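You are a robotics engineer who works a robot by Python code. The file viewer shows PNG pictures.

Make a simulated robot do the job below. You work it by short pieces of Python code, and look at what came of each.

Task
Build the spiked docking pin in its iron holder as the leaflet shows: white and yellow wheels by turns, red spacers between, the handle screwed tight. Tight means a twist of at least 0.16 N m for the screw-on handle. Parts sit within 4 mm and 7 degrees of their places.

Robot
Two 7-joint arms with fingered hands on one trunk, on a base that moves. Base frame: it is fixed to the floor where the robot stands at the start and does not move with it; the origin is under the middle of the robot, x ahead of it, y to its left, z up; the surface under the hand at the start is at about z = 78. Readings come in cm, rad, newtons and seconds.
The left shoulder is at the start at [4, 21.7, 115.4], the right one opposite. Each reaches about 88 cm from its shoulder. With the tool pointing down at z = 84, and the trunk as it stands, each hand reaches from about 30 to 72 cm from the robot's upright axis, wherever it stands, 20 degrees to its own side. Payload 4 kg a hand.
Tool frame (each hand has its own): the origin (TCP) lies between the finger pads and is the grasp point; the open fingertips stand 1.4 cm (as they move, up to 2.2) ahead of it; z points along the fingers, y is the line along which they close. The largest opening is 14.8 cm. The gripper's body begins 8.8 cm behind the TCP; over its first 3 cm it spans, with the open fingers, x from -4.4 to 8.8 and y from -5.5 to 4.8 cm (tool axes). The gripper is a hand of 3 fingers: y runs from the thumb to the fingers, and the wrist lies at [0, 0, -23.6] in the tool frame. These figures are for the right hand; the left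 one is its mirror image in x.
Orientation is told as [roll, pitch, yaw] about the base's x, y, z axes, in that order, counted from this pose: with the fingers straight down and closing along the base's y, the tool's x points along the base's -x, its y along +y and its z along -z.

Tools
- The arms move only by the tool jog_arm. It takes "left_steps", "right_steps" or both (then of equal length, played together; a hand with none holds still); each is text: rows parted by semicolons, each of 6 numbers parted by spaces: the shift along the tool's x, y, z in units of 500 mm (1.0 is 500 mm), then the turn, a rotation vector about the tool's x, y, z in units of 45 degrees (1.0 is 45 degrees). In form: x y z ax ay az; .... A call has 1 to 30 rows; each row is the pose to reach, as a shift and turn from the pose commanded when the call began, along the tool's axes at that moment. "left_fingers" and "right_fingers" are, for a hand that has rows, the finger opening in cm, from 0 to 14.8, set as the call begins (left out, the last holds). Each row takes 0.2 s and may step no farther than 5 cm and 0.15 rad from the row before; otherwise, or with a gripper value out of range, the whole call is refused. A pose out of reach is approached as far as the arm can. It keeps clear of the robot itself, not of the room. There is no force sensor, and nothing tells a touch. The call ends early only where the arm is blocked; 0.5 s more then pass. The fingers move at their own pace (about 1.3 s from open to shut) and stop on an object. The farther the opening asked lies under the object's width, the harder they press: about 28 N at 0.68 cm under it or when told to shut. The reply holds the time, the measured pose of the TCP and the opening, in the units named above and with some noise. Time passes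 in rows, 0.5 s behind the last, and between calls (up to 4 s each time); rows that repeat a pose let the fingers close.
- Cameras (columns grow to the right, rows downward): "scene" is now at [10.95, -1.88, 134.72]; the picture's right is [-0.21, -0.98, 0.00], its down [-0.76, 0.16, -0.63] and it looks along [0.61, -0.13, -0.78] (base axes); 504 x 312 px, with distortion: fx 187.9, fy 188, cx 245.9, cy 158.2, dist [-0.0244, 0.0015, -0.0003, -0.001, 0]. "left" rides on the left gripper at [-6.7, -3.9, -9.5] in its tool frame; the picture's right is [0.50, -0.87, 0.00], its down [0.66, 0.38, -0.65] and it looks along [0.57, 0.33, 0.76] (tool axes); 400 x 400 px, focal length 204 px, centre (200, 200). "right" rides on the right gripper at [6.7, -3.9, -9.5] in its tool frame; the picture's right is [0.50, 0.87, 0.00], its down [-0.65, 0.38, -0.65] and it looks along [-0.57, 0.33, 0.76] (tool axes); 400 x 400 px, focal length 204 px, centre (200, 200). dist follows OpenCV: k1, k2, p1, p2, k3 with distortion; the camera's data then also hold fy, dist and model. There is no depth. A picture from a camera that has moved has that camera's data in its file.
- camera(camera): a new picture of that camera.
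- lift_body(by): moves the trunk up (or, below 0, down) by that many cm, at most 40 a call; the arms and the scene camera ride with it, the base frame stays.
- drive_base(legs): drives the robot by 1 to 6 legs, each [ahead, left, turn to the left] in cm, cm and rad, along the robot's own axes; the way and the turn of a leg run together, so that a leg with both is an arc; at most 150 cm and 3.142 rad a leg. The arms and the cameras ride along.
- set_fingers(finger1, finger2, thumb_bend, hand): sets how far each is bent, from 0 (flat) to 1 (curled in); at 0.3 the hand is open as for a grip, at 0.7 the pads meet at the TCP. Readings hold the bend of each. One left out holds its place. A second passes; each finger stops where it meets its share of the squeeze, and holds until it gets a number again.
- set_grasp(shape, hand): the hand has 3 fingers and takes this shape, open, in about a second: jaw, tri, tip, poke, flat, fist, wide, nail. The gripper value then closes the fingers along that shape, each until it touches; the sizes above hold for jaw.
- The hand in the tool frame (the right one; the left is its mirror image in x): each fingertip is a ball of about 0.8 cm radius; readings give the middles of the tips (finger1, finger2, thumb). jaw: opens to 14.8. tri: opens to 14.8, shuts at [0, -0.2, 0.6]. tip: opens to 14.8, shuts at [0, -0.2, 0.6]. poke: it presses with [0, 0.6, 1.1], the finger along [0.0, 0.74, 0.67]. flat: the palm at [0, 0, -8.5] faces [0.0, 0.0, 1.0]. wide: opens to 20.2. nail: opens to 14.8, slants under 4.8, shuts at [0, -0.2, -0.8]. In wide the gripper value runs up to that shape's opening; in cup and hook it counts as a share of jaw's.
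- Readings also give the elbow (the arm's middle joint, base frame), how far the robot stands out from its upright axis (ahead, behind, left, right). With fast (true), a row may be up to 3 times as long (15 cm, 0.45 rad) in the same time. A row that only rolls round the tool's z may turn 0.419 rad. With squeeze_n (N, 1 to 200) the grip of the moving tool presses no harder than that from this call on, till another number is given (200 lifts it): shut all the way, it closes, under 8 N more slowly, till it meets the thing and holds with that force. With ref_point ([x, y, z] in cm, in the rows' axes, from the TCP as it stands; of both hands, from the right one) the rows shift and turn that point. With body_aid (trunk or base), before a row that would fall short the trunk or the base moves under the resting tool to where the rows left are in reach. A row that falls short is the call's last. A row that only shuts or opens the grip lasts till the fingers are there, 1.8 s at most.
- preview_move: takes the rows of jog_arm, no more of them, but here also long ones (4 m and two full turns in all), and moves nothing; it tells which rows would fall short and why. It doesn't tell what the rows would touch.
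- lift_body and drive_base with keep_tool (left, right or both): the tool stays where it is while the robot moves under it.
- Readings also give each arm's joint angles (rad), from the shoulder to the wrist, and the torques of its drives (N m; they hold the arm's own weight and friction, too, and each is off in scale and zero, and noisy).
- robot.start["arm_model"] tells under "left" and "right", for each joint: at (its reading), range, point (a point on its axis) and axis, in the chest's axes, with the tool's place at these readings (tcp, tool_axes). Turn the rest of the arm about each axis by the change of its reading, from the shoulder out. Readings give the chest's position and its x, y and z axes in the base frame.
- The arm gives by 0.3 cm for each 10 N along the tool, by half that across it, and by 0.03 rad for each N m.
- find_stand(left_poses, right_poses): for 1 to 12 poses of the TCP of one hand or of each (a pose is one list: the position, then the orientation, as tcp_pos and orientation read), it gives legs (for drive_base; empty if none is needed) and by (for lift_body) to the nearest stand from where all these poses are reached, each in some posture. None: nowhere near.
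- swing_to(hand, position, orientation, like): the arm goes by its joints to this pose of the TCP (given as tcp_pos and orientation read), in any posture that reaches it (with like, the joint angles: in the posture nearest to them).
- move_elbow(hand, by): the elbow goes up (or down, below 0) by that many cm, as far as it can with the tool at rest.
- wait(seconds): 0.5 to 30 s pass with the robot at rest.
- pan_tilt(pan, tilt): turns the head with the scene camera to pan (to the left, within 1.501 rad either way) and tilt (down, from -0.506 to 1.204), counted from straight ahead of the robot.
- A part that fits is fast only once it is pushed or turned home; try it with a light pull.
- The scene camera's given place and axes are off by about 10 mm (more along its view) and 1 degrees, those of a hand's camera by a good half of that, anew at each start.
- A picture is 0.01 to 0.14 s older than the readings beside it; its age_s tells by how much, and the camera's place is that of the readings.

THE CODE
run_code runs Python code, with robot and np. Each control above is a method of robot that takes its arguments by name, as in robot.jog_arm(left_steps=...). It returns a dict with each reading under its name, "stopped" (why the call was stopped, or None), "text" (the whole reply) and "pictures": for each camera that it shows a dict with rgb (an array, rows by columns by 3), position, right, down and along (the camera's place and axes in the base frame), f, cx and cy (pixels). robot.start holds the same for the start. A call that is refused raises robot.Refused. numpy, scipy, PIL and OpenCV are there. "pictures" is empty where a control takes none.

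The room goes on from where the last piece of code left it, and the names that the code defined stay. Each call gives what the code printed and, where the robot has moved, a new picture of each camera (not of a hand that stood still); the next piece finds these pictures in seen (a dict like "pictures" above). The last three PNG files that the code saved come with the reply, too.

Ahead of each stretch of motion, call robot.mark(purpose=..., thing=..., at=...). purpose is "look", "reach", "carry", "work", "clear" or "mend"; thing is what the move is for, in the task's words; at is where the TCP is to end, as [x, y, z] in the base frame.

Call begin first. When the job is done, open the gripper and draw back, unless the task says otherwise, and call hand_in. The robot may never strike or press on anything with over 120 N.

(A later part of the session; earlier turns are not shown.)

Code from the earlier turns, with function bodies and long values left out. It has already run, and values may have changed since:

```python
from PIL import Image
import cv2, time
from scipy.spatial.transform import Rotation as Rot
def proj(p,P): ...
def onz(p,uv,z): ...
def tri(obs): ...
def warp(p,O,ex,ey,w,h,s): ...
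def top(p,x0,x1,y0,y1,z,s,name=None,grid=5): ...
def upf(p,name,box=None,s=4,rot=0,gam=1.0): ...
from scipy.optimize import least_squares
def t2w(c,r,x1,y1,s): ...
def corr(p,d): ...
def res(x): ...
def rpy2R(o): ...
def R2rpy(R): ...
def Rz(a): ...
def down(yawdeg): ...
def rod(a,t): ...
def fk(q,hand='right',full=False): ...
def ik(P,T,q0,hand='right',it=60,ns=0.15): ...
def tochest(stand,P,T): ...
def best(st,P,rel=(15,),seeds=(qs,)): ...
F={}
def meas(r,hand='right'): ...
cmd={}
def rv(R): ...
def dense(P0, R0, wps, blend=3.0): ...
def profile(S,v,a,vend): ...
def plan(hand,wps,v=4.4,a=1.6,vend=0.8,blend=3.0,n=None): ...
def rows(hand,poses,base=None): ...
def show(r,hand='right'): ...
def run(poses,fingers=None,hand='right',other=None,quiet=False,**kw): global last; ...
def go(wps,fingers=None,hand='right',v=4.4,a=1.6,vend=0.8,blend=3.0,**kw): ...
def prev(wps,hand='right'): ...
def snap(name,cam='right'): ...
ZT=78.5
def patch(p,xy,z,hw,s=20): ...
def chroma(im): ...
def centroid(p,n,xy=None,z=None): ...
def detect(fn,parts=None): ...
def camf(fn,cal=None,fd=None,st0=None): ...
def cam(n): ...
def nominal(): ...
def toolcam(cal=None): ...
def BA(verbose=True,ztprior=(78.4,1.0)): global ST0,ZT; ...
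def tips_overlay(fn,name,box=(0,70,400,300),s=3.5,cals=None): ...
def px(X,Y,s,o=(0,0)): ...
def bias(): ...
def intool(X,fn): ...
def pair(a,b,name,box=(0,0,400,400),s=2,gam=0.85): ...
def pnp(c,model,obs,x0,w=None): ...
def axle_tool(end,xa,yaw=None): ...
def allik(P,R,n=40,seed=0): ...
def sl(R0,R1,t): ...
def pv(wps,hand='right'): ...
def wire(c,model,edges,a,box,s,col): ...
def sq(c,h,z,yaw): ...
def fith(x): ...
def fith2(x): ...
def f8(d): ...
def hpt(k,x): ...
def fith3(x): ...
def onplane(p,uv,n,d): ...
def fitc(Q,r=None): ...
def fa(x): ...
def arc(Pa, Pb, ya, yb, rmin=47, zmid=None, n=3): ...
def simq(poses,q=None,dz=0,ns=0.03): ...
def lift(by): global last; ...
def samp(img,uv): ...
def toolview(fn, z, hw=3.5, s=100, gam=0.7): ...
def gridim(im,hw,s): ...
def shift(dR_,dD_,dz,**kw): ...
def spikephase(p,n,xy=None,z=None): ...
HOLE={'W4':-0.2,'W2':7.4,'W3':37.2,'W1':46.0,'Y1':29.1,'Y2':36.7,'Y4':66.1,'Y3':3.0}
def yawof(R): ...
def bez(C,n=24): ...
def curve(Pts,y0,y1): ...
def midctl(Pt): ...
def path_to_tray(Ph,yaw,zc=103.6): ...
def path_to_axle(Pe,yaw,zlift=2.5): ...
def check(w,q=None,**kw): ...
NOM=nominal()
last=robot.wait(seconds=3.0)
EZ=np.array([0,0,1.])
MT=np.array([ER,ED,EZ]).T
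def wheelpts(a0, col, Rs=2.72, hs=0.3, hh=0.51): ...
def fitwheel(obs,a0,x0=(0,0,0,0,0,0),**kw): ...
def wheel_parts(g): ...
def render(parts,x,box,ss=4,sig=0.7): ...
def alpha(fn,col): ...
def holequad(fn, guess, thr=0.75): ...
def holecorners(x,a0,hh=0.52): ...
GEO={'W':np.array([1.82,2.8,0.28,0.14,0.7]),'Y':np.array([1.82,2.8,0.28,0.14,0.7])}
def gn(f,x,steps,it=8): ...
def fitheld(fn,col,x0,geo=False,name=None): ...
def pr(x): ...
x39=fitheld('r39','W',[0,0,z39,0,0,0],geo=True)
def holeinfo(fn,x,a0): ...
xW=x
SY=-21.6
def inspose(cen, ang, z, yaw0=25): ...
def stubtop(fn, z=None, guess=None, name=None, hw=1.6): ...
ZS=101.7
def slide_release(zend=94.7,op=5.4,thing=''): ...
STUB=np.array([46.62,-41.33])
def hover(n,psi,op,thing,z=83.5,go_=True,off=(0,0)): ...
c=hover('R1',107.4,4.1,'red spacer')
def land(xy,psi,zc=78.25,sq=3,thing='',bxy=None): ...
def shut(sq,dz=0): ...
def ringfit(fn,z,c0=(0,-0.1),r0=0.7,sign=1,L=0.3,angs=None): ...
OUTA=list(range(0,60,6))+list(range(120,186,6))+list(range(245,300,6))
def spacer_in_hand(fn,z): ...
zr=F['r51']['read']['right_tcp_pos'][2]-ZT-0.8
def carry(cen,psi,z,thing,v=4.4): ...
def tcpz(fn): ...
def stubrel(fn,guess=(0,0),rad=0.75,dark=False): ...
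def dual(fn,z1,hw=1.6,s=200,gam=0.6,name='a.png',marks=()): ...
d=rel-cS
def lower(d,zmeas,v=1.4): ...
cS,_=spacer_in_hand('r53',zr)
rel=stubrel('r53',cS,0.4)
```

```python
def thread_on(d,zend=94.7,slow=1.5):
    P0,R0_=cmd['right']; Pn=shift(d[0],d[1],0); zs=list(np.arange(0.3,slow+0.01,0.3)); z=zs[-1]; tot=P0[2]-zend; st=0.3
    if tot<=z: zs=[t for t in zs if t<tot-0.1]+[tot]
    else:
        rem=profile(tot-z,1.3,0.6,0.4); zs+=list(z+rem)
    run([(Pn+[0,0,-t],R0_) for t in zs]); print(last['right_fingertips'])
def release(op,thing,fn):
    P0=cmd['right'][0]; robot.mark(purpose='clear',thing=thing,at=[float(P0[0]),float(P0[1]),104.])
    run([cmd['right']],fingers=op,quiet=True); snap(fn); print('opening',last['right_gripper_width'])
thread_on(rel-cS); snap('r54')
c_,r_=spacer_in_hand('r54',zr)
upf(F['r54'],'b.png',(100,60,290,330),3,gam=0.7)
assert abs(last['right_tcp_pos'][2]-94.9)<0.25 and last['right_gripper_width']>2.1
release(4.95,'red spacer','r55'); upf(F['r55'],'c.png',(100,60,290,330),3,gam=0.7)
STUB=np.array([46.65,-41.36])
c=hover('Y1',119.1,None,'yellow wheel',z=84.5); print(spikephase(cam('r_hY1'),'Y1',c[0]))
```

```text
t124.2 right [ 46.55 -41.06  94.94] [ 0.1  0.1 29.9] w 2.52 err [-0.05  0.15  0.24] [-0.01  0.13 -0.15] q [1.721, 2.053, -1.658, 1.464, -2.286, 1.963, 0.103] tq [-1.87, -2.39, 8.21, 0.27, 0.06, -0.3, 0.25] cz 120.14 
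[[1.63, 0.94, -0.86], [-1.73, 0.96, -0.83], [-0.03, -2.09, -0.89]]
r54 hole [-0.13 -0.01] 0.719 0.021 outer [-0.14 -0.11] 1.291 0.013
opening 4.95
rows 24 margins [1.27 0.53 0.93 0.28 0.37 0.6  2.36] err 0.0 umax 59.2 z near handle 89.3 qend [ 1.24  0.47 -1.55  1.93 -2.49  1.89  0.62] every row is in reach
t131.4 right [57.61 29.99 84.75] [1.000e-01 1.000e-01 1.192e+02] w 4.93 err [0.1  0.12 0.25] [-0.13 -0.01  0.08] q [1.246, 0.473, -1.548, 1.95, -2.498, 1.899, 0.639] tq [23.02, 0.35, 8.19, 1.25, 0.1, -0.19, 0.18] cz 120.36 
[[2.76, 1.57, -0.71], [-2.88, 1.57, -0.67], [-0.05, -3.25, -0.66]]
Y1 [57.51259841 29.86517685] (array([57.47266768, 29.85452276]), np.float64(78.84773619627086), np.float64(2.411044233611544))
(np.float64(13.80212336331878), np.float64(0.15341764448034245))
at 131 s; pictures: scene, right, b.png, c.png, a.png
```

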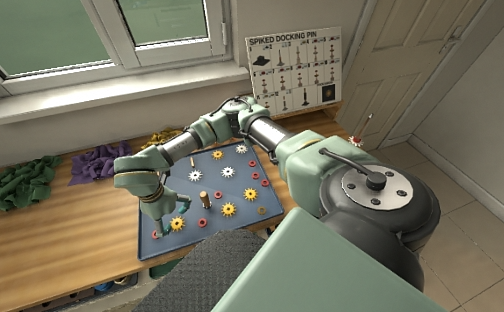

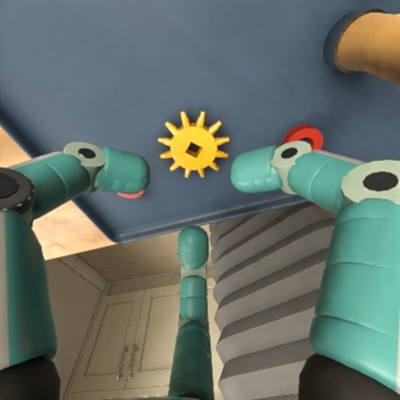

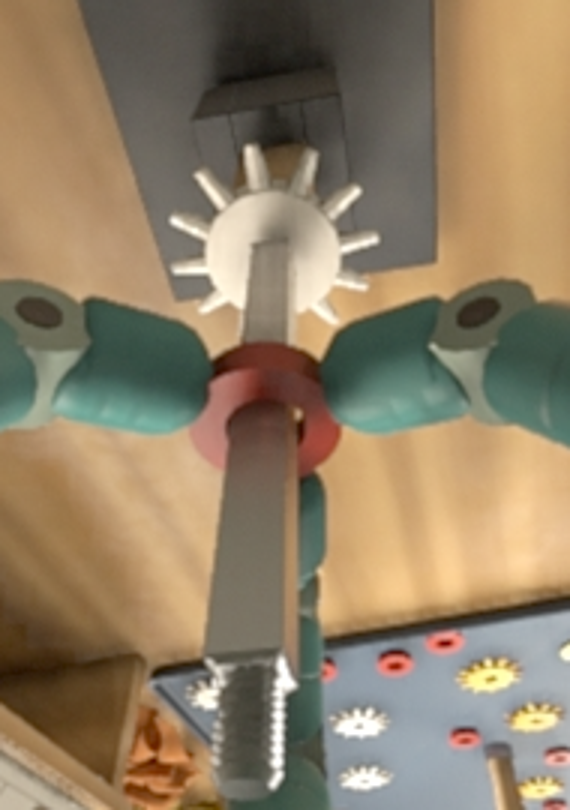

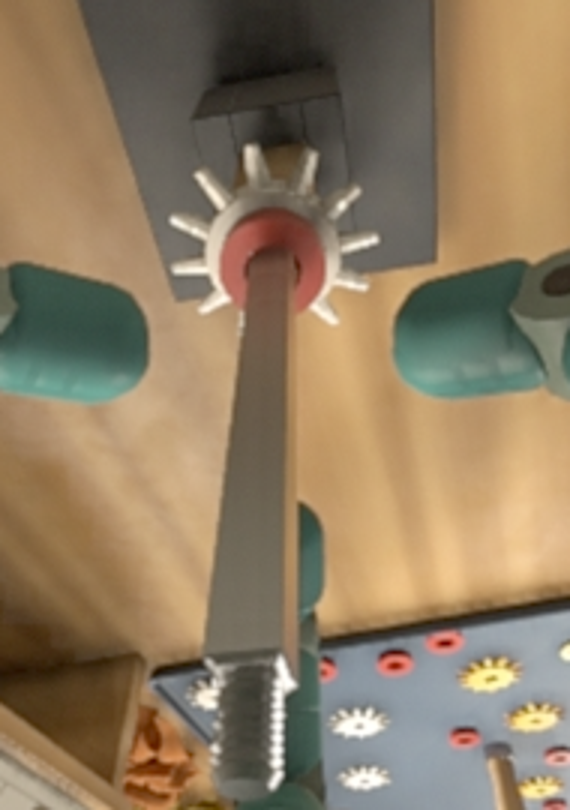

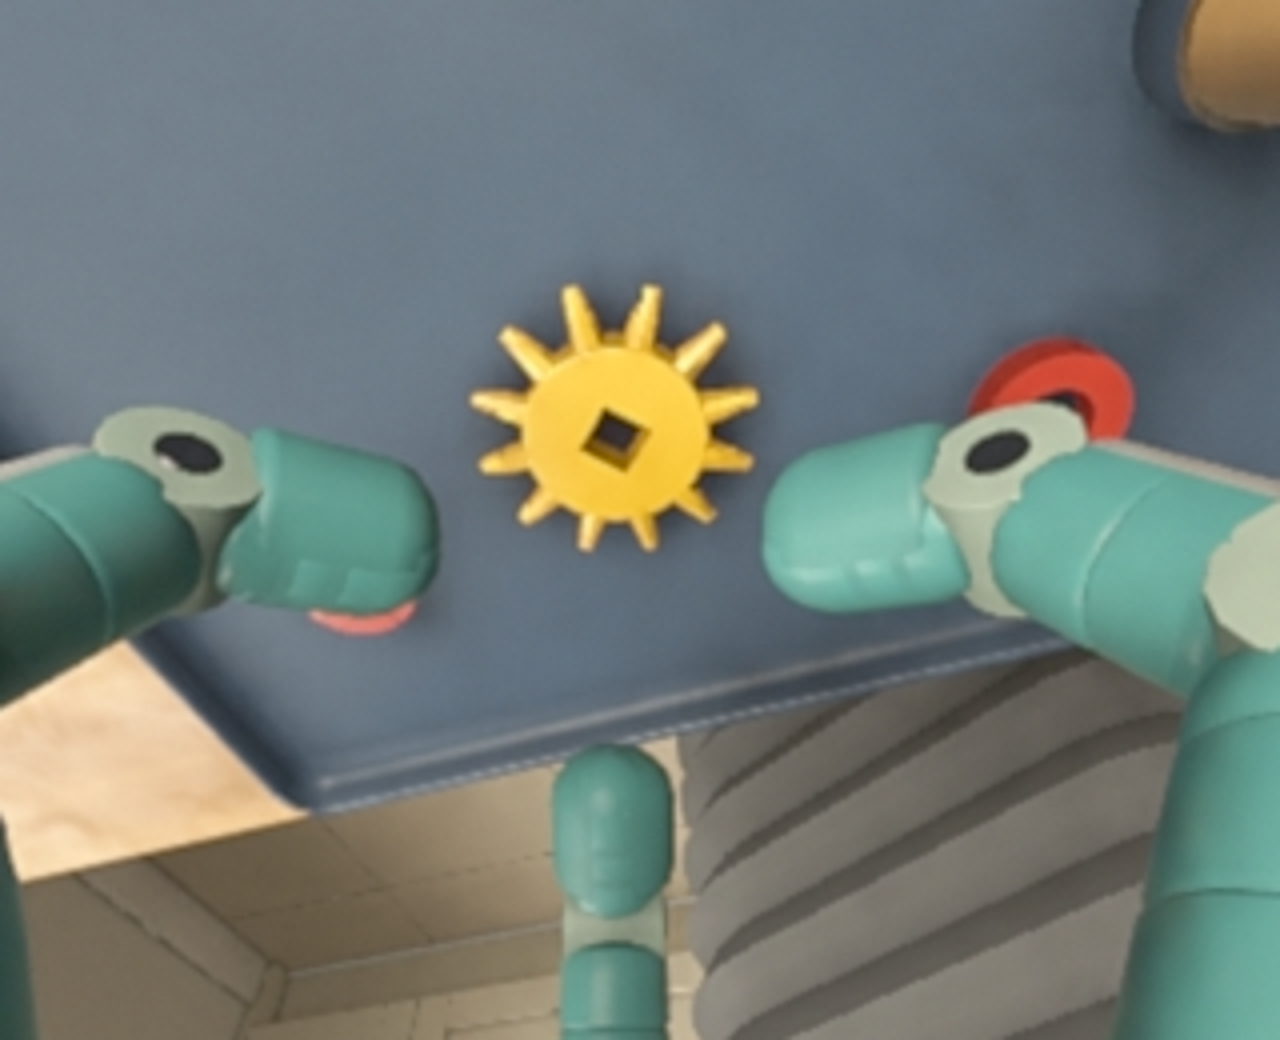

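```python
HOLE['Y1']=28.9
land(c[0],HOLE['Y1']+90,zc=78.28); snap('r56')
z56=tcpz('r56')-ZT-0.7; GEO['Y']=GEO['W'].copy(); x56=fitheld('r56','Y',[0,0,z56,0,0,0],geo=True); print(pr(x56),GEO['Y'])
if max(abs(x56[0]),abs(x56[1]))<0.25 and last['right_tcp_pos'][2]<78.75:
    shut(1.5); snap('r57'); print(pr(fitheld('r57','Y',x56)))
    pair('r56','r57','a.png',(125,130,255,240),5.5,gam=1.0)
```

```text
t133.0 right [57.46 29.86 78.61] [1.000e-01 1.000e-01 1.192e+02] w 4.94 err [0.06 0.09 0.33] [-0.13 -0.01  0.28] q [1.136, 0.463, -1.59, 1.866, -2.567, 1.792, 0.641] tq [20.96, -0.39, 7.28, 1.84, -0.16, -0.33, 0.29] cz 120.37 
[[2.76, 1.57, -0.71], [-2.88, 1.57, -0.67], [-0.05, -3.25, -0.66]]
ball heights [0.82, 0.78, 0.77]
[-0.12 -0.02 -0.58] [0.  0.  0.6] [1.8752265  2.81211255 0.4179729  0.15885012 0.7       ]
t133.8 right [57.44 29.85 78.63] [1.000e-01 2.000e-01 1.192e+02] w 3.92 err [0.04 0.08 0.35] [-0.23 -0.06  0.28] q [1.136, 0.463, -1.59, 1.866, -2.567, 1.792, 0.641] tq [20.9, 0.52, 6.46, 1.8, 0.12, -0.21, 0.25] cz 120.31 
[[2.51, 1.36, -0.68], [-2.52, 1.37, -0.8], [-0.09, -2.9, -0.71]]
ball heights [0.81, 0.93, 0.84]
[-0.    0.13 -0.42] [-0.   0.1  0.2]
at 134 s; pictures: scene, right, a.png
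```

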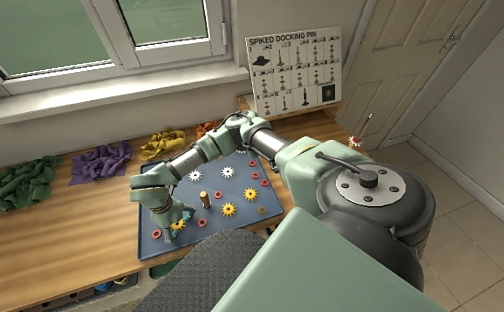

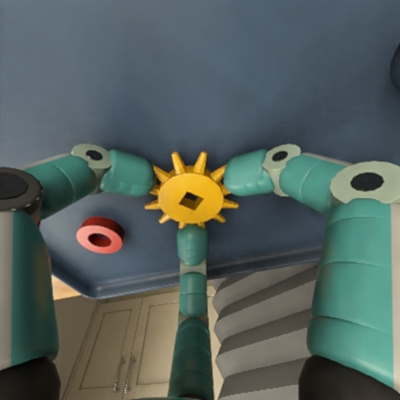

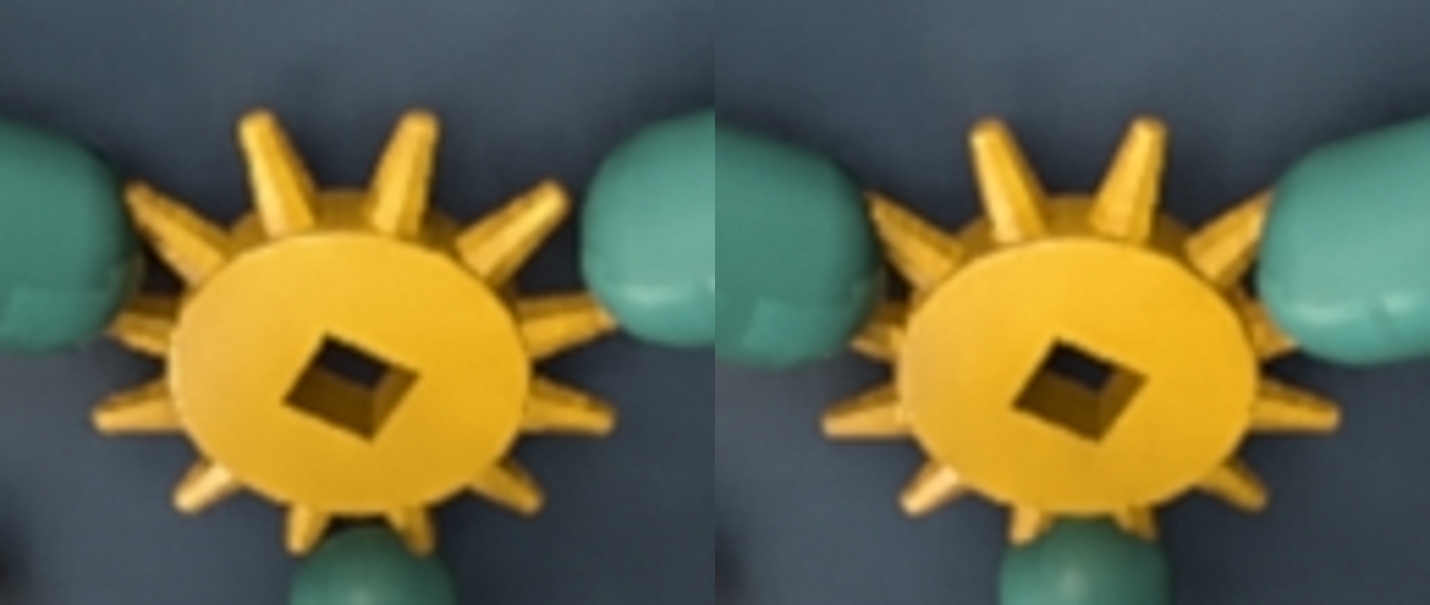

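```python
def liftoff(thing):
    robot.mark(purpose='carry',thing=thing,at=[float(STUB[0]),float(STUB[1]),107.])
    P0,R0_=cmd['right']; run([(P0+[0,0,z],R0_) for z in (0.4,1.0,1.8,2.6,3.2)]); print(last['right_fingertips'])
def tipsfit(fn,x,a0,name=None):
    # ends of the six free spikes and the hole's corners, by brightness edges
    g=np.float32(F[fn]['rgb'][...,0]); tc=toolcam(); Rm=Rot.from_rotvec(x[3:6]).as_matrix(); out={}
    for k in (0,1,4,5,8,9):
        a=np.radians(15+30*k); er=np.array([np.cos(a),np.sin(a),0]); et=np.array([-np.sin(a),np.cos(a),0])
        rs=np.linspace(2.2,3.2,51); ts=np.linspace(-0.45,0.45,37); Q=rs[:,None,None]*er+ts[None,:,None]*et+[0,0,0.33]
        I=samp(g,proj(tc,(Q@Rm.T+x[:3])@MT.T)); bg=np.median(I[-8:]); J=np.clip(I-bg,0,None)
        prof=np.sort(J,1)[:,-8:].mean(1); ref=np.median(prof[5:18]); i=np.argmax((prof<0.5*ref)&(rs>2.45)); 
        r=rs[i-1]+(rs[i]-rs[i-1])*(prof[i-1]-0.5*ref)/max(prof[i-1]-prof[i],1e-6)
        Wt=J[max(i-14,0):i-2]; Wt=np.clip(Wt-0.3*Wt.max(),0,0.3*Wt.max()).sum(0); t=(Wt*ts).sum()/Wt.sum()
        out['s%d'%k]=proj(tc,((r*er+t*et+[0,0,0.33])@Rm.T+x[:3])@MT.T)
    q=holequad(fn,holecorners(x,a0))
    for k in range(4): out['c%d'%k]=q[k]
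    return out
def wheel_ref(fn,x,a0):
    # model points taken from the picture of the wheel lying on the tray
    o=tipsfit(fn,x,a0); Rm=Rot.from_rotvec(x[3:6]).as_matrix(); M={}
    for k,uv in o.items(): M[k]=Rm.T@(MT.T@onplane(toolcam(),uv,EZ,x[2]+(0.33 if k[0]=='s' else 0))-x[:3])
    cen=np.mean([M['c%d'%k] for k in range(4)],0); return {k:v-cen for k,v in M.items()}
def wheel_track(fn,M,x,a0):
    tc=toolcam()
    for it in range(2):
        o=tipsfit(fn,x,a0); P=np.array([M[k] for k in o]); uv=np.array(list(o.values()))
        f=lambda y:np.r_[(proj(tc,(P@Rot.from_rotvec(y[3:]).as_matrix().T+y[:3])@MT.T)-uv).ravel()/0.3,y[3:5]/0.05]
        s=least_squares(f,x,loss='soft_l1'); x=s.x
    return x,round(float(np.sqrt(np.mean(s.fun[:-2]**2))*0.3),2)
def tipcentre(r=None):
    t=np.array((r or last)['right_fingertips']); return np.round(MT.T@t.mean(0),2)
MW=wheel_ref('r39',x39,-15)
for fn,x0 in (('r37',x39),('r40',x39),('r41',[-0.33,-0.21,-0.04,0,0,0]),('r44',xW)):
    x,e=wheel_track(fn,MW,np.array(x0,float),-15); print(fn,pr(x),e,round(tcpz(fn)-ZT-0.7,2),tipcentre(F[fn]['read']))
MY=wheel_ref('r56',x56,30); x,e=wheel_track('r57',MY,x56,30); print(pr(x),e,tipcentre())
liftoff('yellow wheel'); snap('r58'); x=fitheld('r58','Y',x,name='b.png'); print(pr(x)); xY,e=wheel_track('r58',MY,x,30); print(pr(xY),e,tipcentre(),holeinfo('r58',xY,30))
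pair('r57','r58','a.png',(125,130,255,240),5.5,gam=1.0)
```

```text
r37 [-0.01  0.02 -0.47] [-0.4  0.1 -0.4] 0.26 -0.53 [-0.08 -0.04 -0.62]
r40 [-0.11 -0.04 -0.58] [-0.2 -0.   0.2] 0.26 -0.56 [-0.16 -0.12 -0.69]
r41 [-0.31 -0.21 -0.05] [ 1.  -1.6 -0.6] 0.19 2.36 [-0.44 -0.26 -0.49]
r44 [-0.44 -0.24 -0.01] [ 1.  -2.8  0.1] 0.3 0.88 [-0.51 -0.28 -0.43]
[ 0.01  0.12 -0.5 ] [ 0.7 -1.3  0.6] 0.12 [-0.07  0.   -0.73]
t135.4 right [57.42 29.79 81.55] [-1.000e-01  2.000e-01  1.187e+02] w 2.92 err [0.02 0.02 0.07] [-0.12 -0.13 -0.24] q [1.192, 0.473, -1.573, 1.918, -2.536, 1.847, 0.654] tq [23.78, 0.06, 7.97, 2.53, -0.03, -0.08, 0.31] cz 120.3 
[[2.31, 1.19, -0.37], [-2.38, 1.23, -0.39], [0.01, -2.76, -0.58]]
[-0.1   0.17  0.17] [ 1.4 -1.4 -0.4]
[-0.09 -0.02 -0.13] [ 2.4 -3.2  0.5] 0.17 [-0.11 -0.04 -0.45] (array([-0.0818714 , -0.00253596, -0.12524219]), np.float64(32.02562618770297), array([1.03710396, 0.98716793, 1.01321048, 1.04454617]))
at 135 s; pictures: scene, right, b.png, a.png
```

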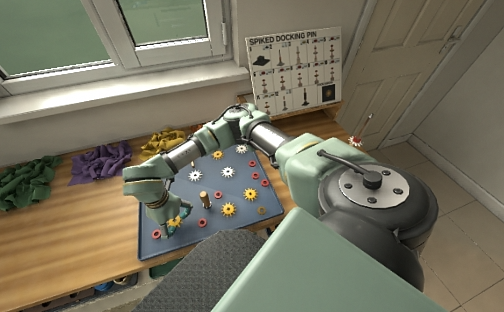

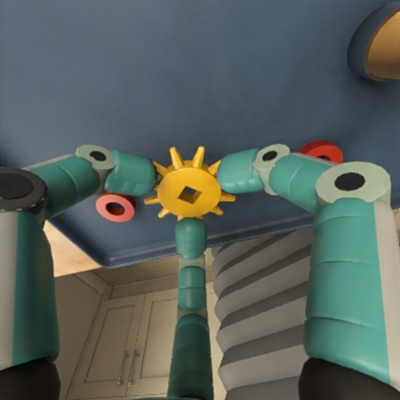

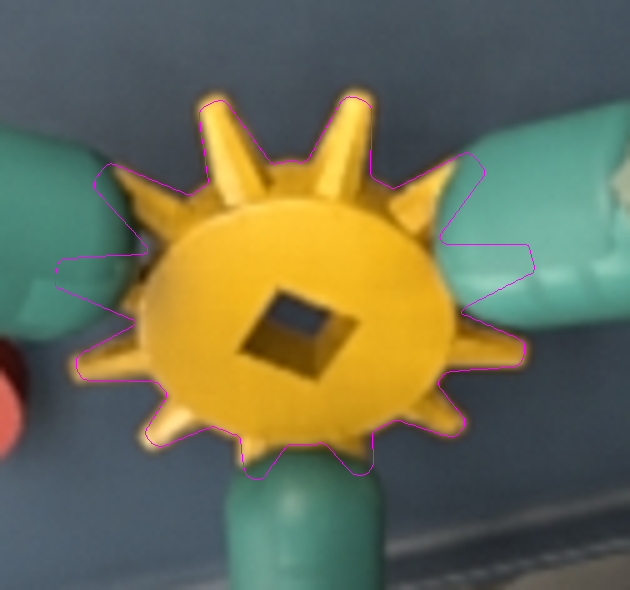

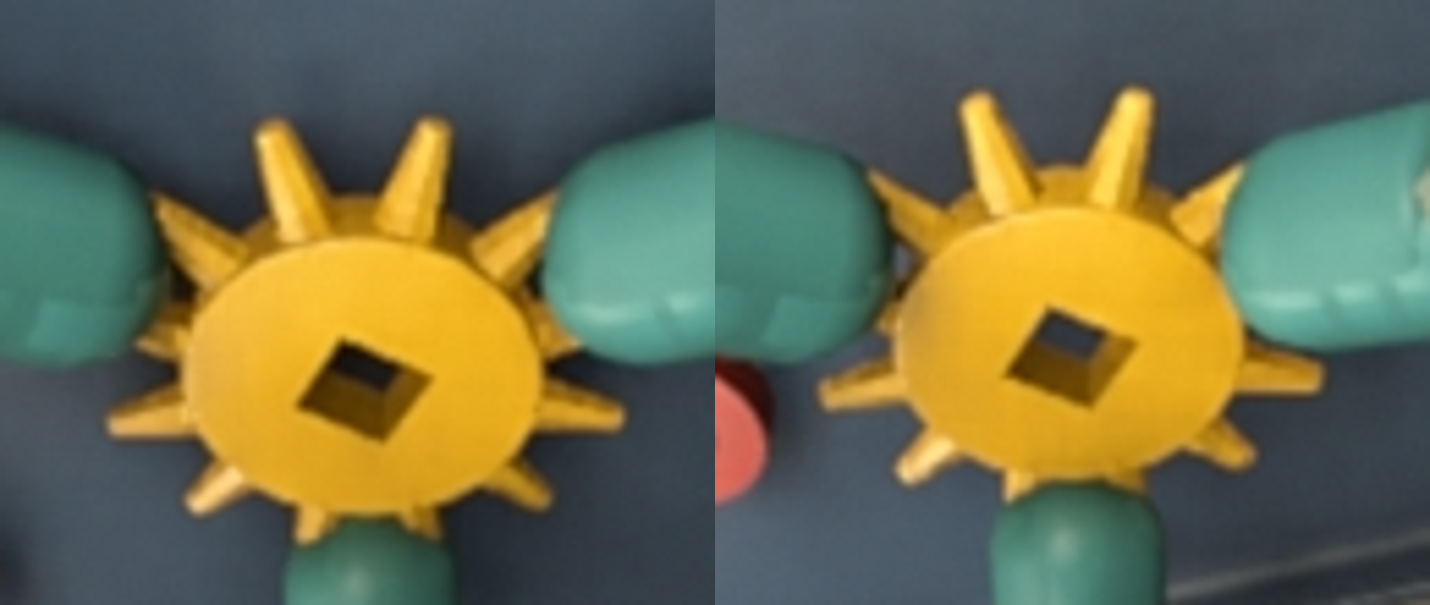

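```python
def path_to_axle(Pe,yaw,zlift=1.5):
    P0,R0=cmd['right']; y0=yawof(R0); A=P0+[0,0,zlift]; Pe=np.array(Pe,float)
    pts=bez([A,A+[0,0,20],midctl(A)+[0,0,1],Pe+[1.5,3,3],Pe])
    return [(A,R0)]+curve(pts,y0,yaw)[1:]
def wheel_to_axle(x,a0,yaw0,thing):
    ang=a0+np.degrees(x[5]); psi=SY-120+ang; psi=(psi-yaw0+45)%90-45+yaw0; print('psi',psi)
    carry(x[:2],psi,107.2,thing,v=4.2)
wheel_to_axle(xY,30,60,'yellow wheel'); snap('r59')
hc,ha,hl=holeinfo('r59',xY,30); print(hc,ha,hl); rel=stubrel('r59',xY[:2]); dual('r59',xY[2],hw=3.2,s=100,marks=(hc,rel))
```

```text
psi 68.89403579485429
rows 22 margins [1.19 0.57 0.99 0.3  0.33 0.33 2.16] err 0.0 umax 59.5 z near handle 92.3 qend [ 1.46  2.   -1.2   1.37 -2.46  2.35 -0.84] every row is in reach
t141.8 right [ 46.55 -41.43 107.2 ] [ 0.   0.2 69.1] w 3.23 err [-0.06 -0.    0.2 ] [-0.21  0.08  0.2 ] q [1.356, 2.028, -1.152, 1.395, -2.34, 2.271, -0.778] tq [-2.88, 3.53, 8.69, -0.69, 0.07, -0.13, 0.27] cz 120.1 
[[2.28, 1.19, -0.53], [-2.21, 1.18, -0.67], [-0.04, -2.84, -0.63]]
[-0.14937688  0.03521208 -0.12743552] 31.277445936421817 [0.93952533 1.85233398 2.13820556 0.04215967]
r59 stub rel [-0.39 -0.36] score 49 z 5.46 world [ 46.99 -41.72]
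at 142 s; pictures: scene, right, a.png
```

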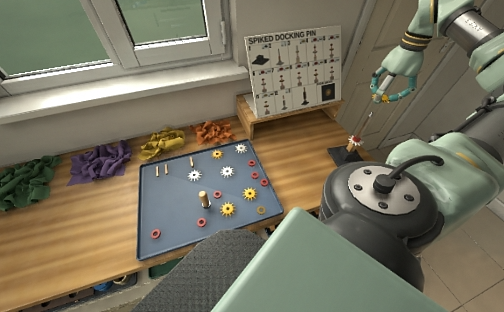

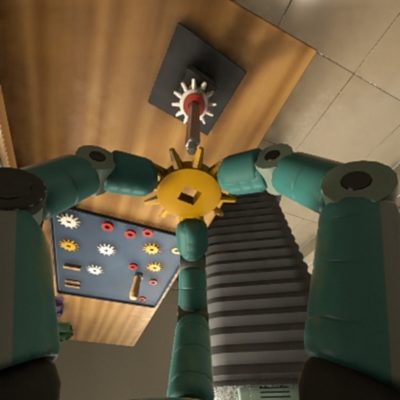

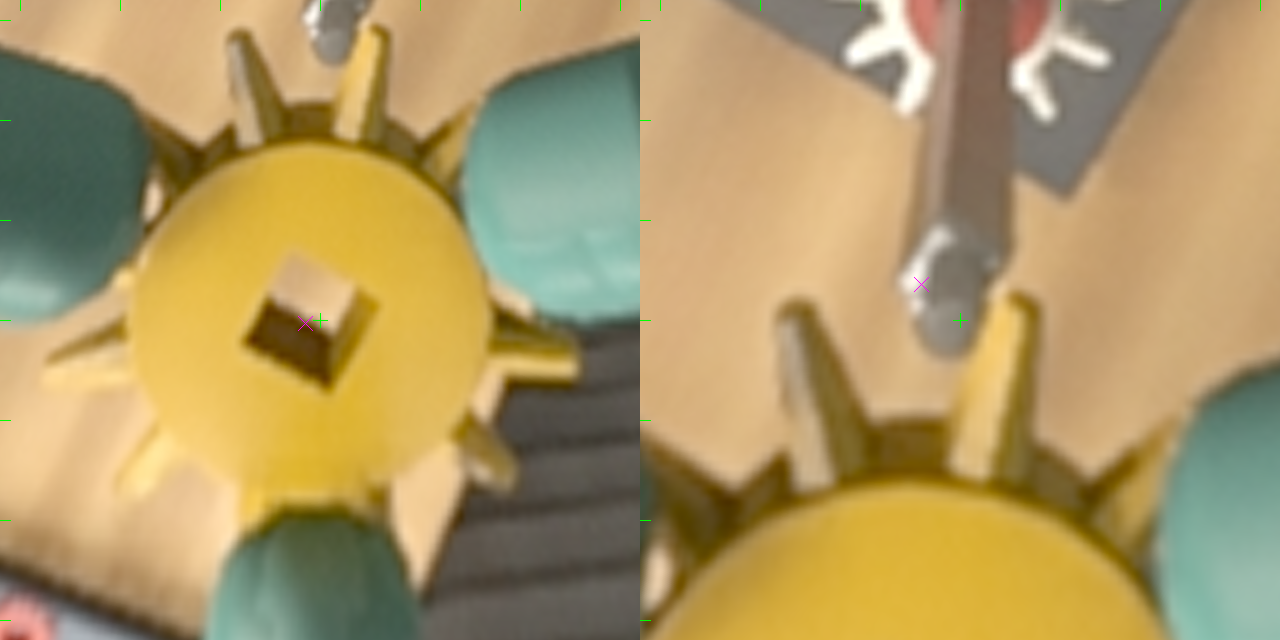

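```python
def stubrel(fn,guess=(0,0),rad=0.6):
    z=tcpz(fn)-ZS; hw=2.0; s=50; im=toolview(fn,z,hw,s,1.0).astype(float); m=-np.clip(chroma(im),0.05,0.3)
    yy,xx=np.mgrid[-27:28,-27:28]; rr=np.hypot(yy,xx)/s; hf=yy>-6; a=(rr<0.33)&(rr>0.12)&hf; b=(rr>0.36)&(rr<0.52)&hf
    c=cv2.filter2D(np.float32(m),-1,np.float32(a/a.sum()-b/b.sum())); Y,X=np.mgrid[:c.shape[0],:c.shape[1]]; c[np.hypot(Y/s-hw-guess[1],X/s-hw-guess[0])>rad]=-1e9
    r,cc=np.unravel_index(np.argmax(c),c.shape); rel=np.array([cc/s-hw,r/s-hw]); P,R=meas(F[fn]['read'])
    wv=R@MT@np.r_[rel,z]; hor=(MT.T@down(yawof(R)).T@wv)[:2]
    print(fn,'stub rel',np.round(hor,2),'score',round(float(c.max()),3),'z',round(z,2),'world',np.round(P[:2]+wv[:2],2)); return hor
def holequad(fn,guess):
    g=np.sqrt(np.float32(F[fn]['rgb'])); q=np.array(guess,float)
    for it,L in enumerate((3.5,2.2,2.0)):
        c=q.mean(0); lines=[]
        for i in range(4):
            a,b=q[i],q[(i+1)%4]; t=(b-a)/np.linalg.norm(b-a); n=np.array([t[1],-t[0]]); n*=np.sign(n@((a+b)/2-c))
            ts=np.linspace(0.2,0.8,9); ds=np.linspace(-L,L,41); base=a+ts[:,None]*(b-a)
            pr_=samp(g,base[:,None,:]+ds[None,:,None]*n); gr=np.linalg.norm(np.gradient(pr_,axis=1),axis=2)
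            pts=base+ds[np.argmax(gr,1)][:,None]*n
            vx,vy,x0,y0=cv2.fitLine(np.float32(pts),cv2.DIST_HUBER,0.3,0.01,0.01).ravel(); lines.append(np.cross([x0,y0,1],[x0+vx,y0+vy,1]))
        q=np.array([(lambda h:h[:2]/h[2])(np.cross(lines[i-1],lines[i])) for i in range(4)])
    return q
for f,g in (('r45',(-0.5,-0.3)),('r52',(0,0)),('r59',(-0.1,0))): rel=stubrel(f,g)
print(holeinfo('r45',xW,-15)); hc,ha,hl=holeinfo('r59',xY,30); print(hc,ha,hl)
d=np.array([-0.14,0.04])-np.array([-0.09,0.02]); d=(d+rel-hc[:2])/2 if np.linalg.norm(rel-hc[:2]-d)<0.1 else d; print(d)
lower(d,101.85); snap('r60'); dual('r60',xY[2],marks=(hc,None)); print(last['right_fingertips'])
```

```text
r45 stub rel [-0.49 -0.29] score 0.117 z 5.8 world [ 46.58 -41.34]
r52 stub rel [-0.   -0.06] score 0.183 z 3.45 world [ 46.6  -41.46]
r59 stub rel [-0.17 -0.14] score 0.143 z 5.46 world [ 46.74 -41.54]
(array([-0.43256448, -0.29832403, -0.0869136 ]), np.float64(-14.012527542525516), array([0.91699723, 0.95884257, 1.07619298, 1.00795471]))
[-0.08632751 -0.00386881 -0.12555069] 29.23354776163516 [1.00176708 1.18996844 1.17308398 0.99875876]
[-0.05  0.02]
t143.6 right [ 46.58 -41.3  101.8 ] [ 0.   0.2 69.1] w 3.23 err [-0.08  0.1   0.15] [-0.21  0.08  0.2 ] q [1.504, 2.039, -1.374, 1.445, -2.288, 2.115, -0.667] tq [-1.32, 1.3, 7.92, -0.41, 0.16, -0.28, 0.34] cz 120.1 
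[[2.28, 1.19, -0.53], [-2.21, 1.18, -0.67], [-0.04, -2.84, -0.63]]
at 144 s; pictures: scene, right, a.png
```

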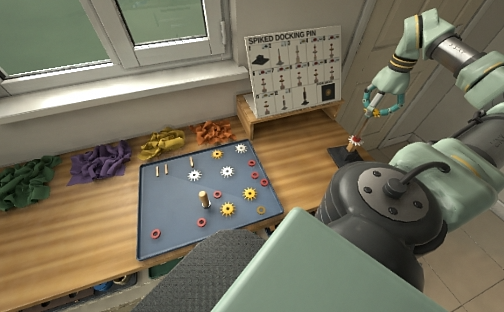

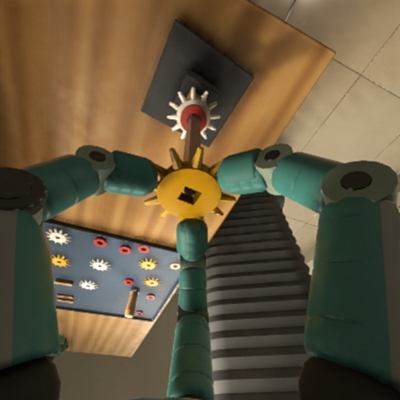

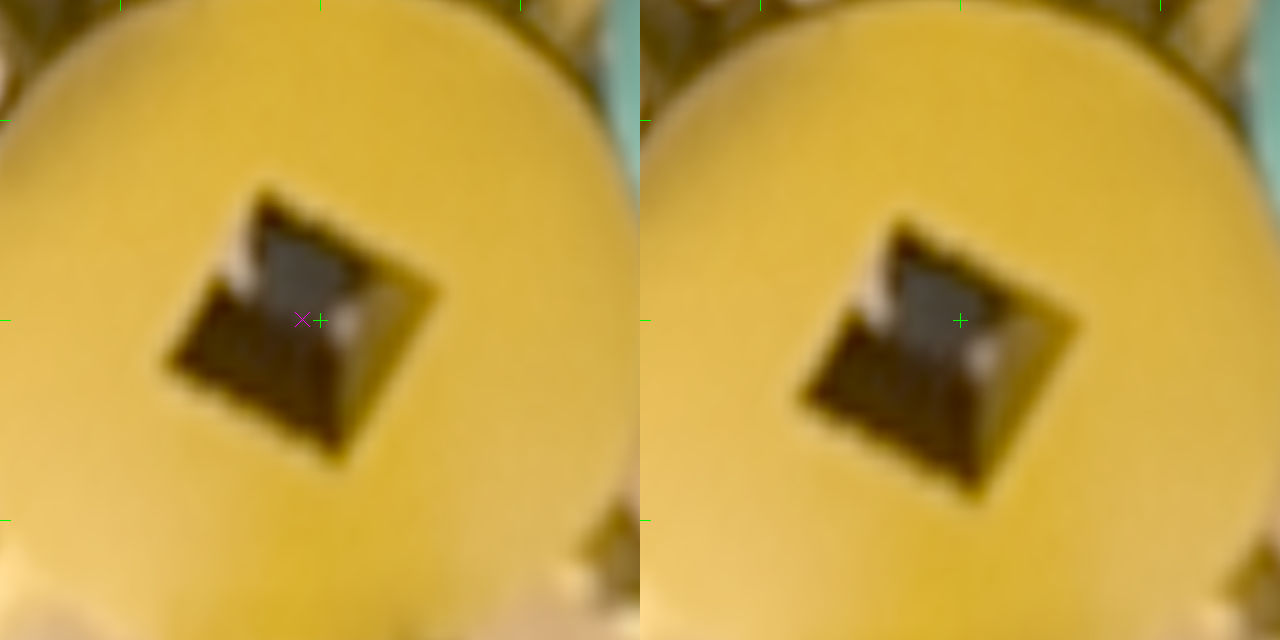

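```python
def shoulder(d,dz=1.7):
    P0,R0_=cmd['right']; Pn=shift(d[0],d[1],0)
    run([(Pn+[0,0,-z],R0_) for z in np.linspace(0,dz,7)[1:]]); print(last['right_fingertips'])
shoulder((0.0,-0.08)); snap('r61'); dual('r61',xY[2],hw=3.2,s=100,marks=(hc,None))
```

```text
t145.2 right [ 46.66 -41.46 100.14] [ 0.   0.2 69. ] w 3.27 err [-0.01  0.02  0.19] [-0.21  0.08  0.09] q [1.597, 2.037, -1.466, 1.447, -2.314, 2.093, -0.654] tq [-1.0, -0.22, 8.0, 0.2, 0.06, -0.3, 0.31] cz 120.43 
[[2.28, 1.19, -0.53], [-2.21, 1.18, -0.67], [-0.04, -2.84, -0.63]]
at 145 s; pictures: scene, right, a.png
```

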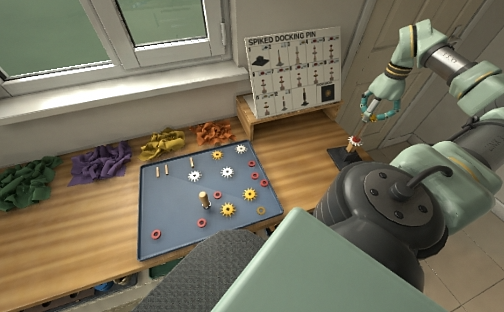

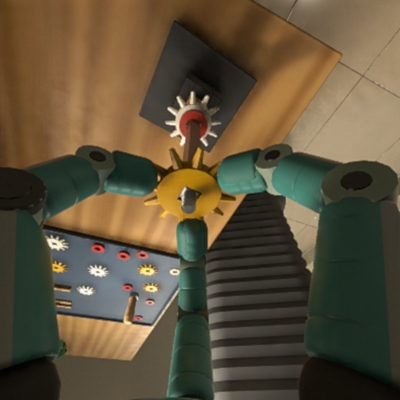

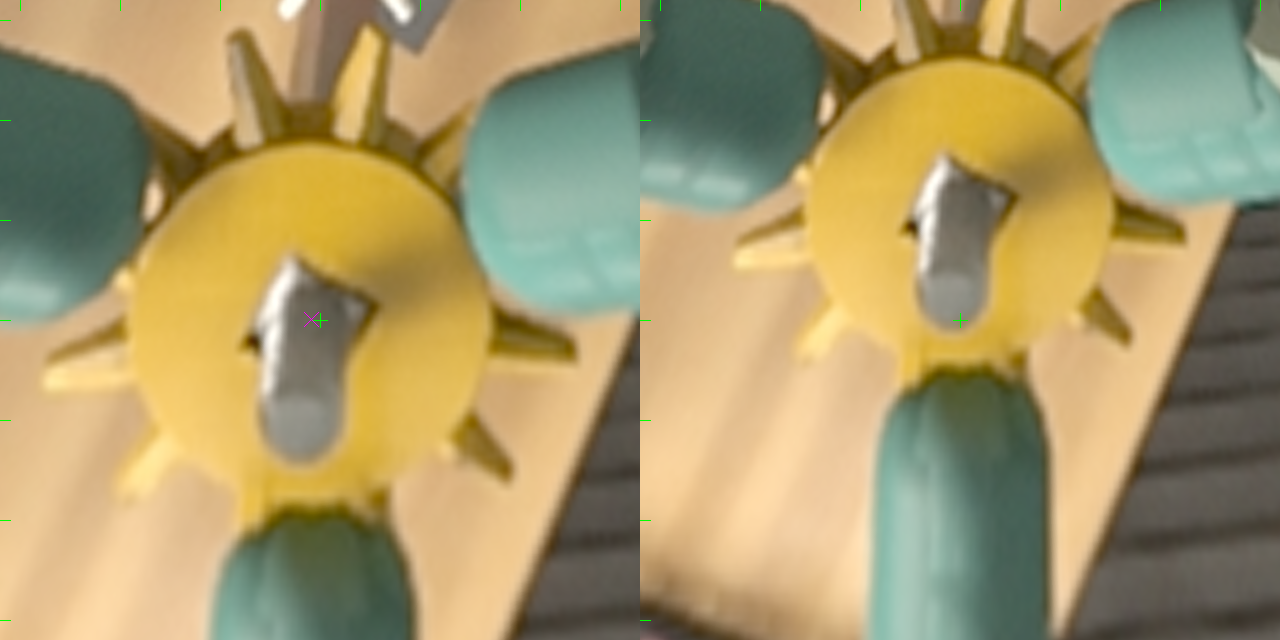

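```python
def slide(zend=94.7):
    P0,R0_=cmd['right']; go([(np.r_[P0[:2],zend],None)],v=1.3,a=0.5,vend=0.4); print(last['right_fingertips'])
slide(); release(4.95,'yellow wheel','r62'); upf(F['r62'],'b.png',(100,40,290,330),3.5,gam=0.7)
STUB=np.array([46.66,-41.42])
c=hover('R2',100,None,'red spacer')
```

```text
t147.1 right [ 46.63 -41.42  94.95] [ 0.   0.2 69.1] w 3.27 err [-0.04  0.06  0.25] [-0.21  0.08  0.2 ] q [1.723, 2.049, -1.665, 1.452, -2.285, 1.953, -0.581] tq [-1.92, -2.61, 8.13, 0.03, 0.15, -0.32, 0.25] cz 120.46 
[[2.28, 1.19, -0.53], [-2.21, 1.18, -0.67], [-0.04, -2.84, -0.63]]
opening 4.96
rows 25 margins [1.27 0.54 0.92 0.29 0.38 0.59 2.04] err 0.0 umax 59.0 z near handle 92.7 qend [ 1.24  0.29 -1.57  1.72 -2.48  1.85  0.96] every row is in reach
t153.7 right [57.66 36.83 83.73] [-0.2  0.2 99.6] w 4.98 err [-0.08  0.23  0.23] [-0.19 -0.26 -0.42] q [1.243, 0.284, -1.55, 1.758, -2.508, 1.895, 0.976] tq [24.15, -1.03, 8.18, 1.69, 0.07, -0.25, 0.28] cz 120.37 
[[2.78, 1.7, -0.69], [-2.77, 1.63, -0.69], [0.06, -3.29, -0.78]]
R2 [57.73755668 36.60225159] (array([57.79277479, 36.58543002]), np.float64(78.94773619627087), np.float64(1.5220053208522422))
at 154 s; pictures: scene, right, b.png, a.png
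```

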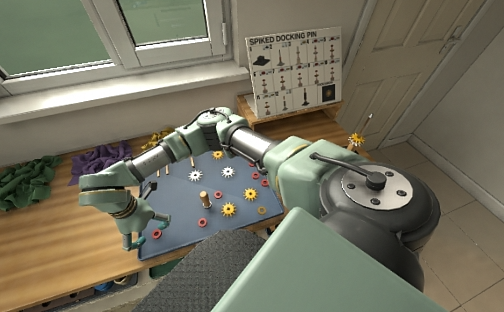

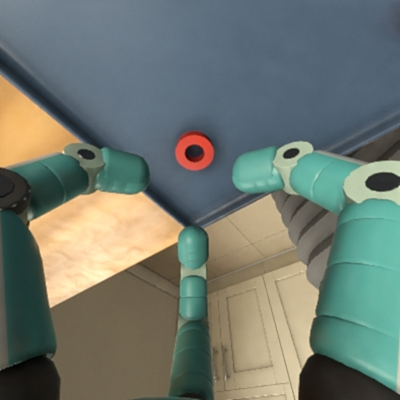

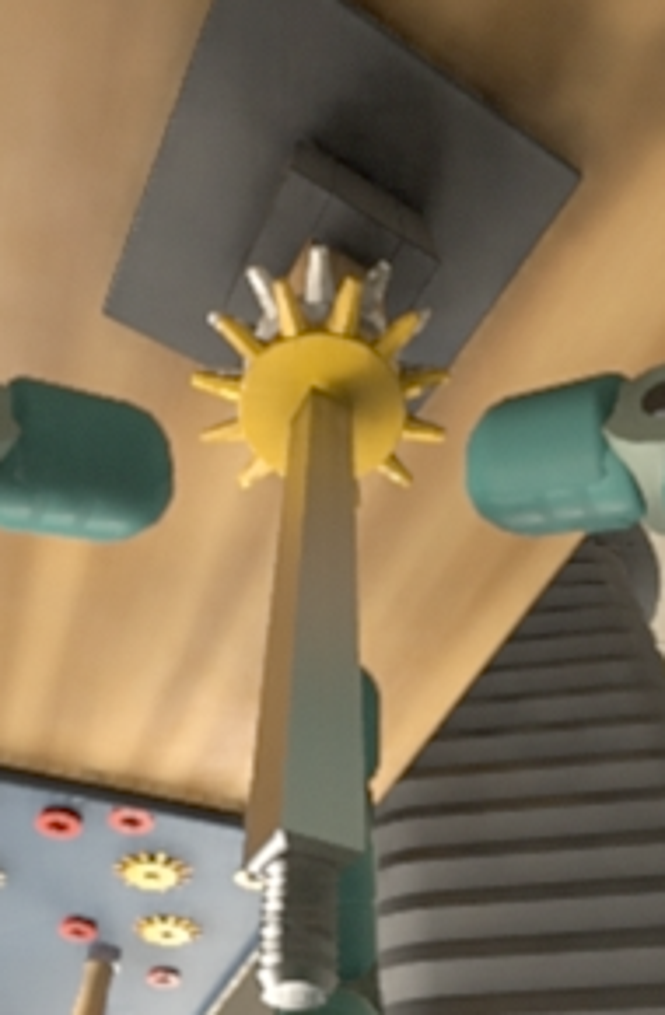

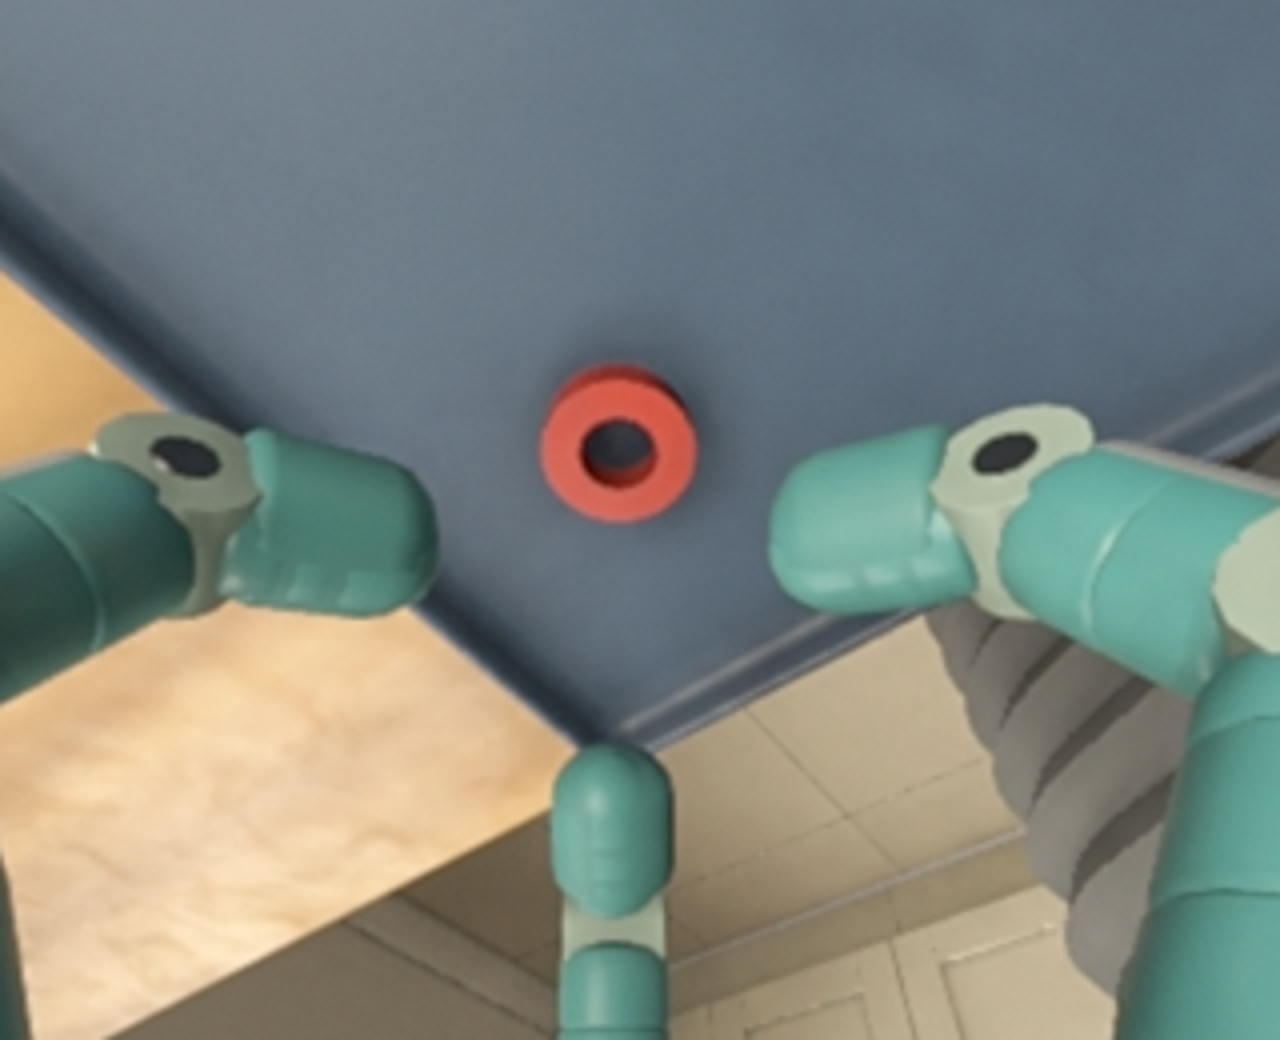

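```python
def spacer_pick(n,c,psi,psi_ins=30,zc=78.35):
    land(c[0],psi,zc=zc); shut(3); fn='r_g'+n; snap(fn); zr=tcpz(fn)-ZT-0.8; cS,r2=spacer_in_hand(fn,zr)
    assert 2.1<last['right_gripper_width']<2.95 and np.linalg.norm(cS)<0.45
    carry(cS,psi_ins,105.2,'red spacer'); fn='r_a'+n; snap(fn); cS,_=spacer_in_hand(fn,zr); rel=stubrel(fn,cS); dual(fn,zr,hw=2.2,s=145,marks=(cS,rel))
    return zr,cS,rel
zr,cS,rel=spacer_pick('R2',c,100)
```

```text
t155.4 right [57.85 36.71 78.66] [-0.2  0.1 99.7] w 4.96 err [0.   0.28 0.31] [-0.08 -0.19 -0.31] q [1.152, 0.278, -1.581, 1.677, -2.555, 1.801, 0.969] tq [22.98, -0.33, 7.85, 1.67, -0.1, -0.17, 0.2] cz 120.37 
[[2.78, 1.7, -0.69], [-2.77, 1.63, -0.69], [0.06, -3.29, -0.78]]
ball heights [0.85, 0.85, 0.94]
t157.9 right [57.82 36.46 78.47] [-0.2  0.1 99.6] w 2.51 err [-0.03  0.03  0.12] [-0.07 -0.25 -0.42] q [1.15, 0.283, -1.583, 1.681, -2.557, 1.799, 0.97] tq [22.91, -0.52, 7.81, 2.73, 0.09, -0.23, 0.24] cz 120.37 
[[1.74, 0.93, -0.85], [-1.52, 0.95, -0.83], [-0.01, -2.35, -0.94]]
ball heights [0.82, 0.8, 0.91]
r_gR2 hole [-0.11 -0.2 ] 0.714 0.014 outer [-0.11 -0.2 ] 1.424 0.013
rows 24 margins [1.28 0.55 0.98 0.3  0.33 0.48 1.93] err 0.0 umax 59.3 z near handle 93.6 qend [ 1.46  2.01 -1.27  1.4  -2.35  2.22 -0.07] every row is in reach
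t164.2 right [ 46.7  -41.23 105.19] [-0.3  0.2 30.1] w 2.48 err [-0.01  0.03  0.19] [-0.33  0.01  0.14] q [1.445, 2.028, -1.248, 1.429, -2.347, 2.232, -0.058] tq [-1.4, 2.27, 8.49, -0.73, 0.04, -0.12, 0.29] cz 120.25 
[[1.74, 0.93, -0.85], [-1.59, 0.88, -0.81], [0.01, -2.21, -0.87]]
r_aR2 hole [-0.16 -0.21] 0.709 0.01 outer [-0.17 -0.29] 1.291 0.016
r_aR2 stub rel [ 0.05 -0.28] score 0.181 z 3.5 world [ 46.52 -41.45]
at 164 s; pictures: scene, right, a.png
```

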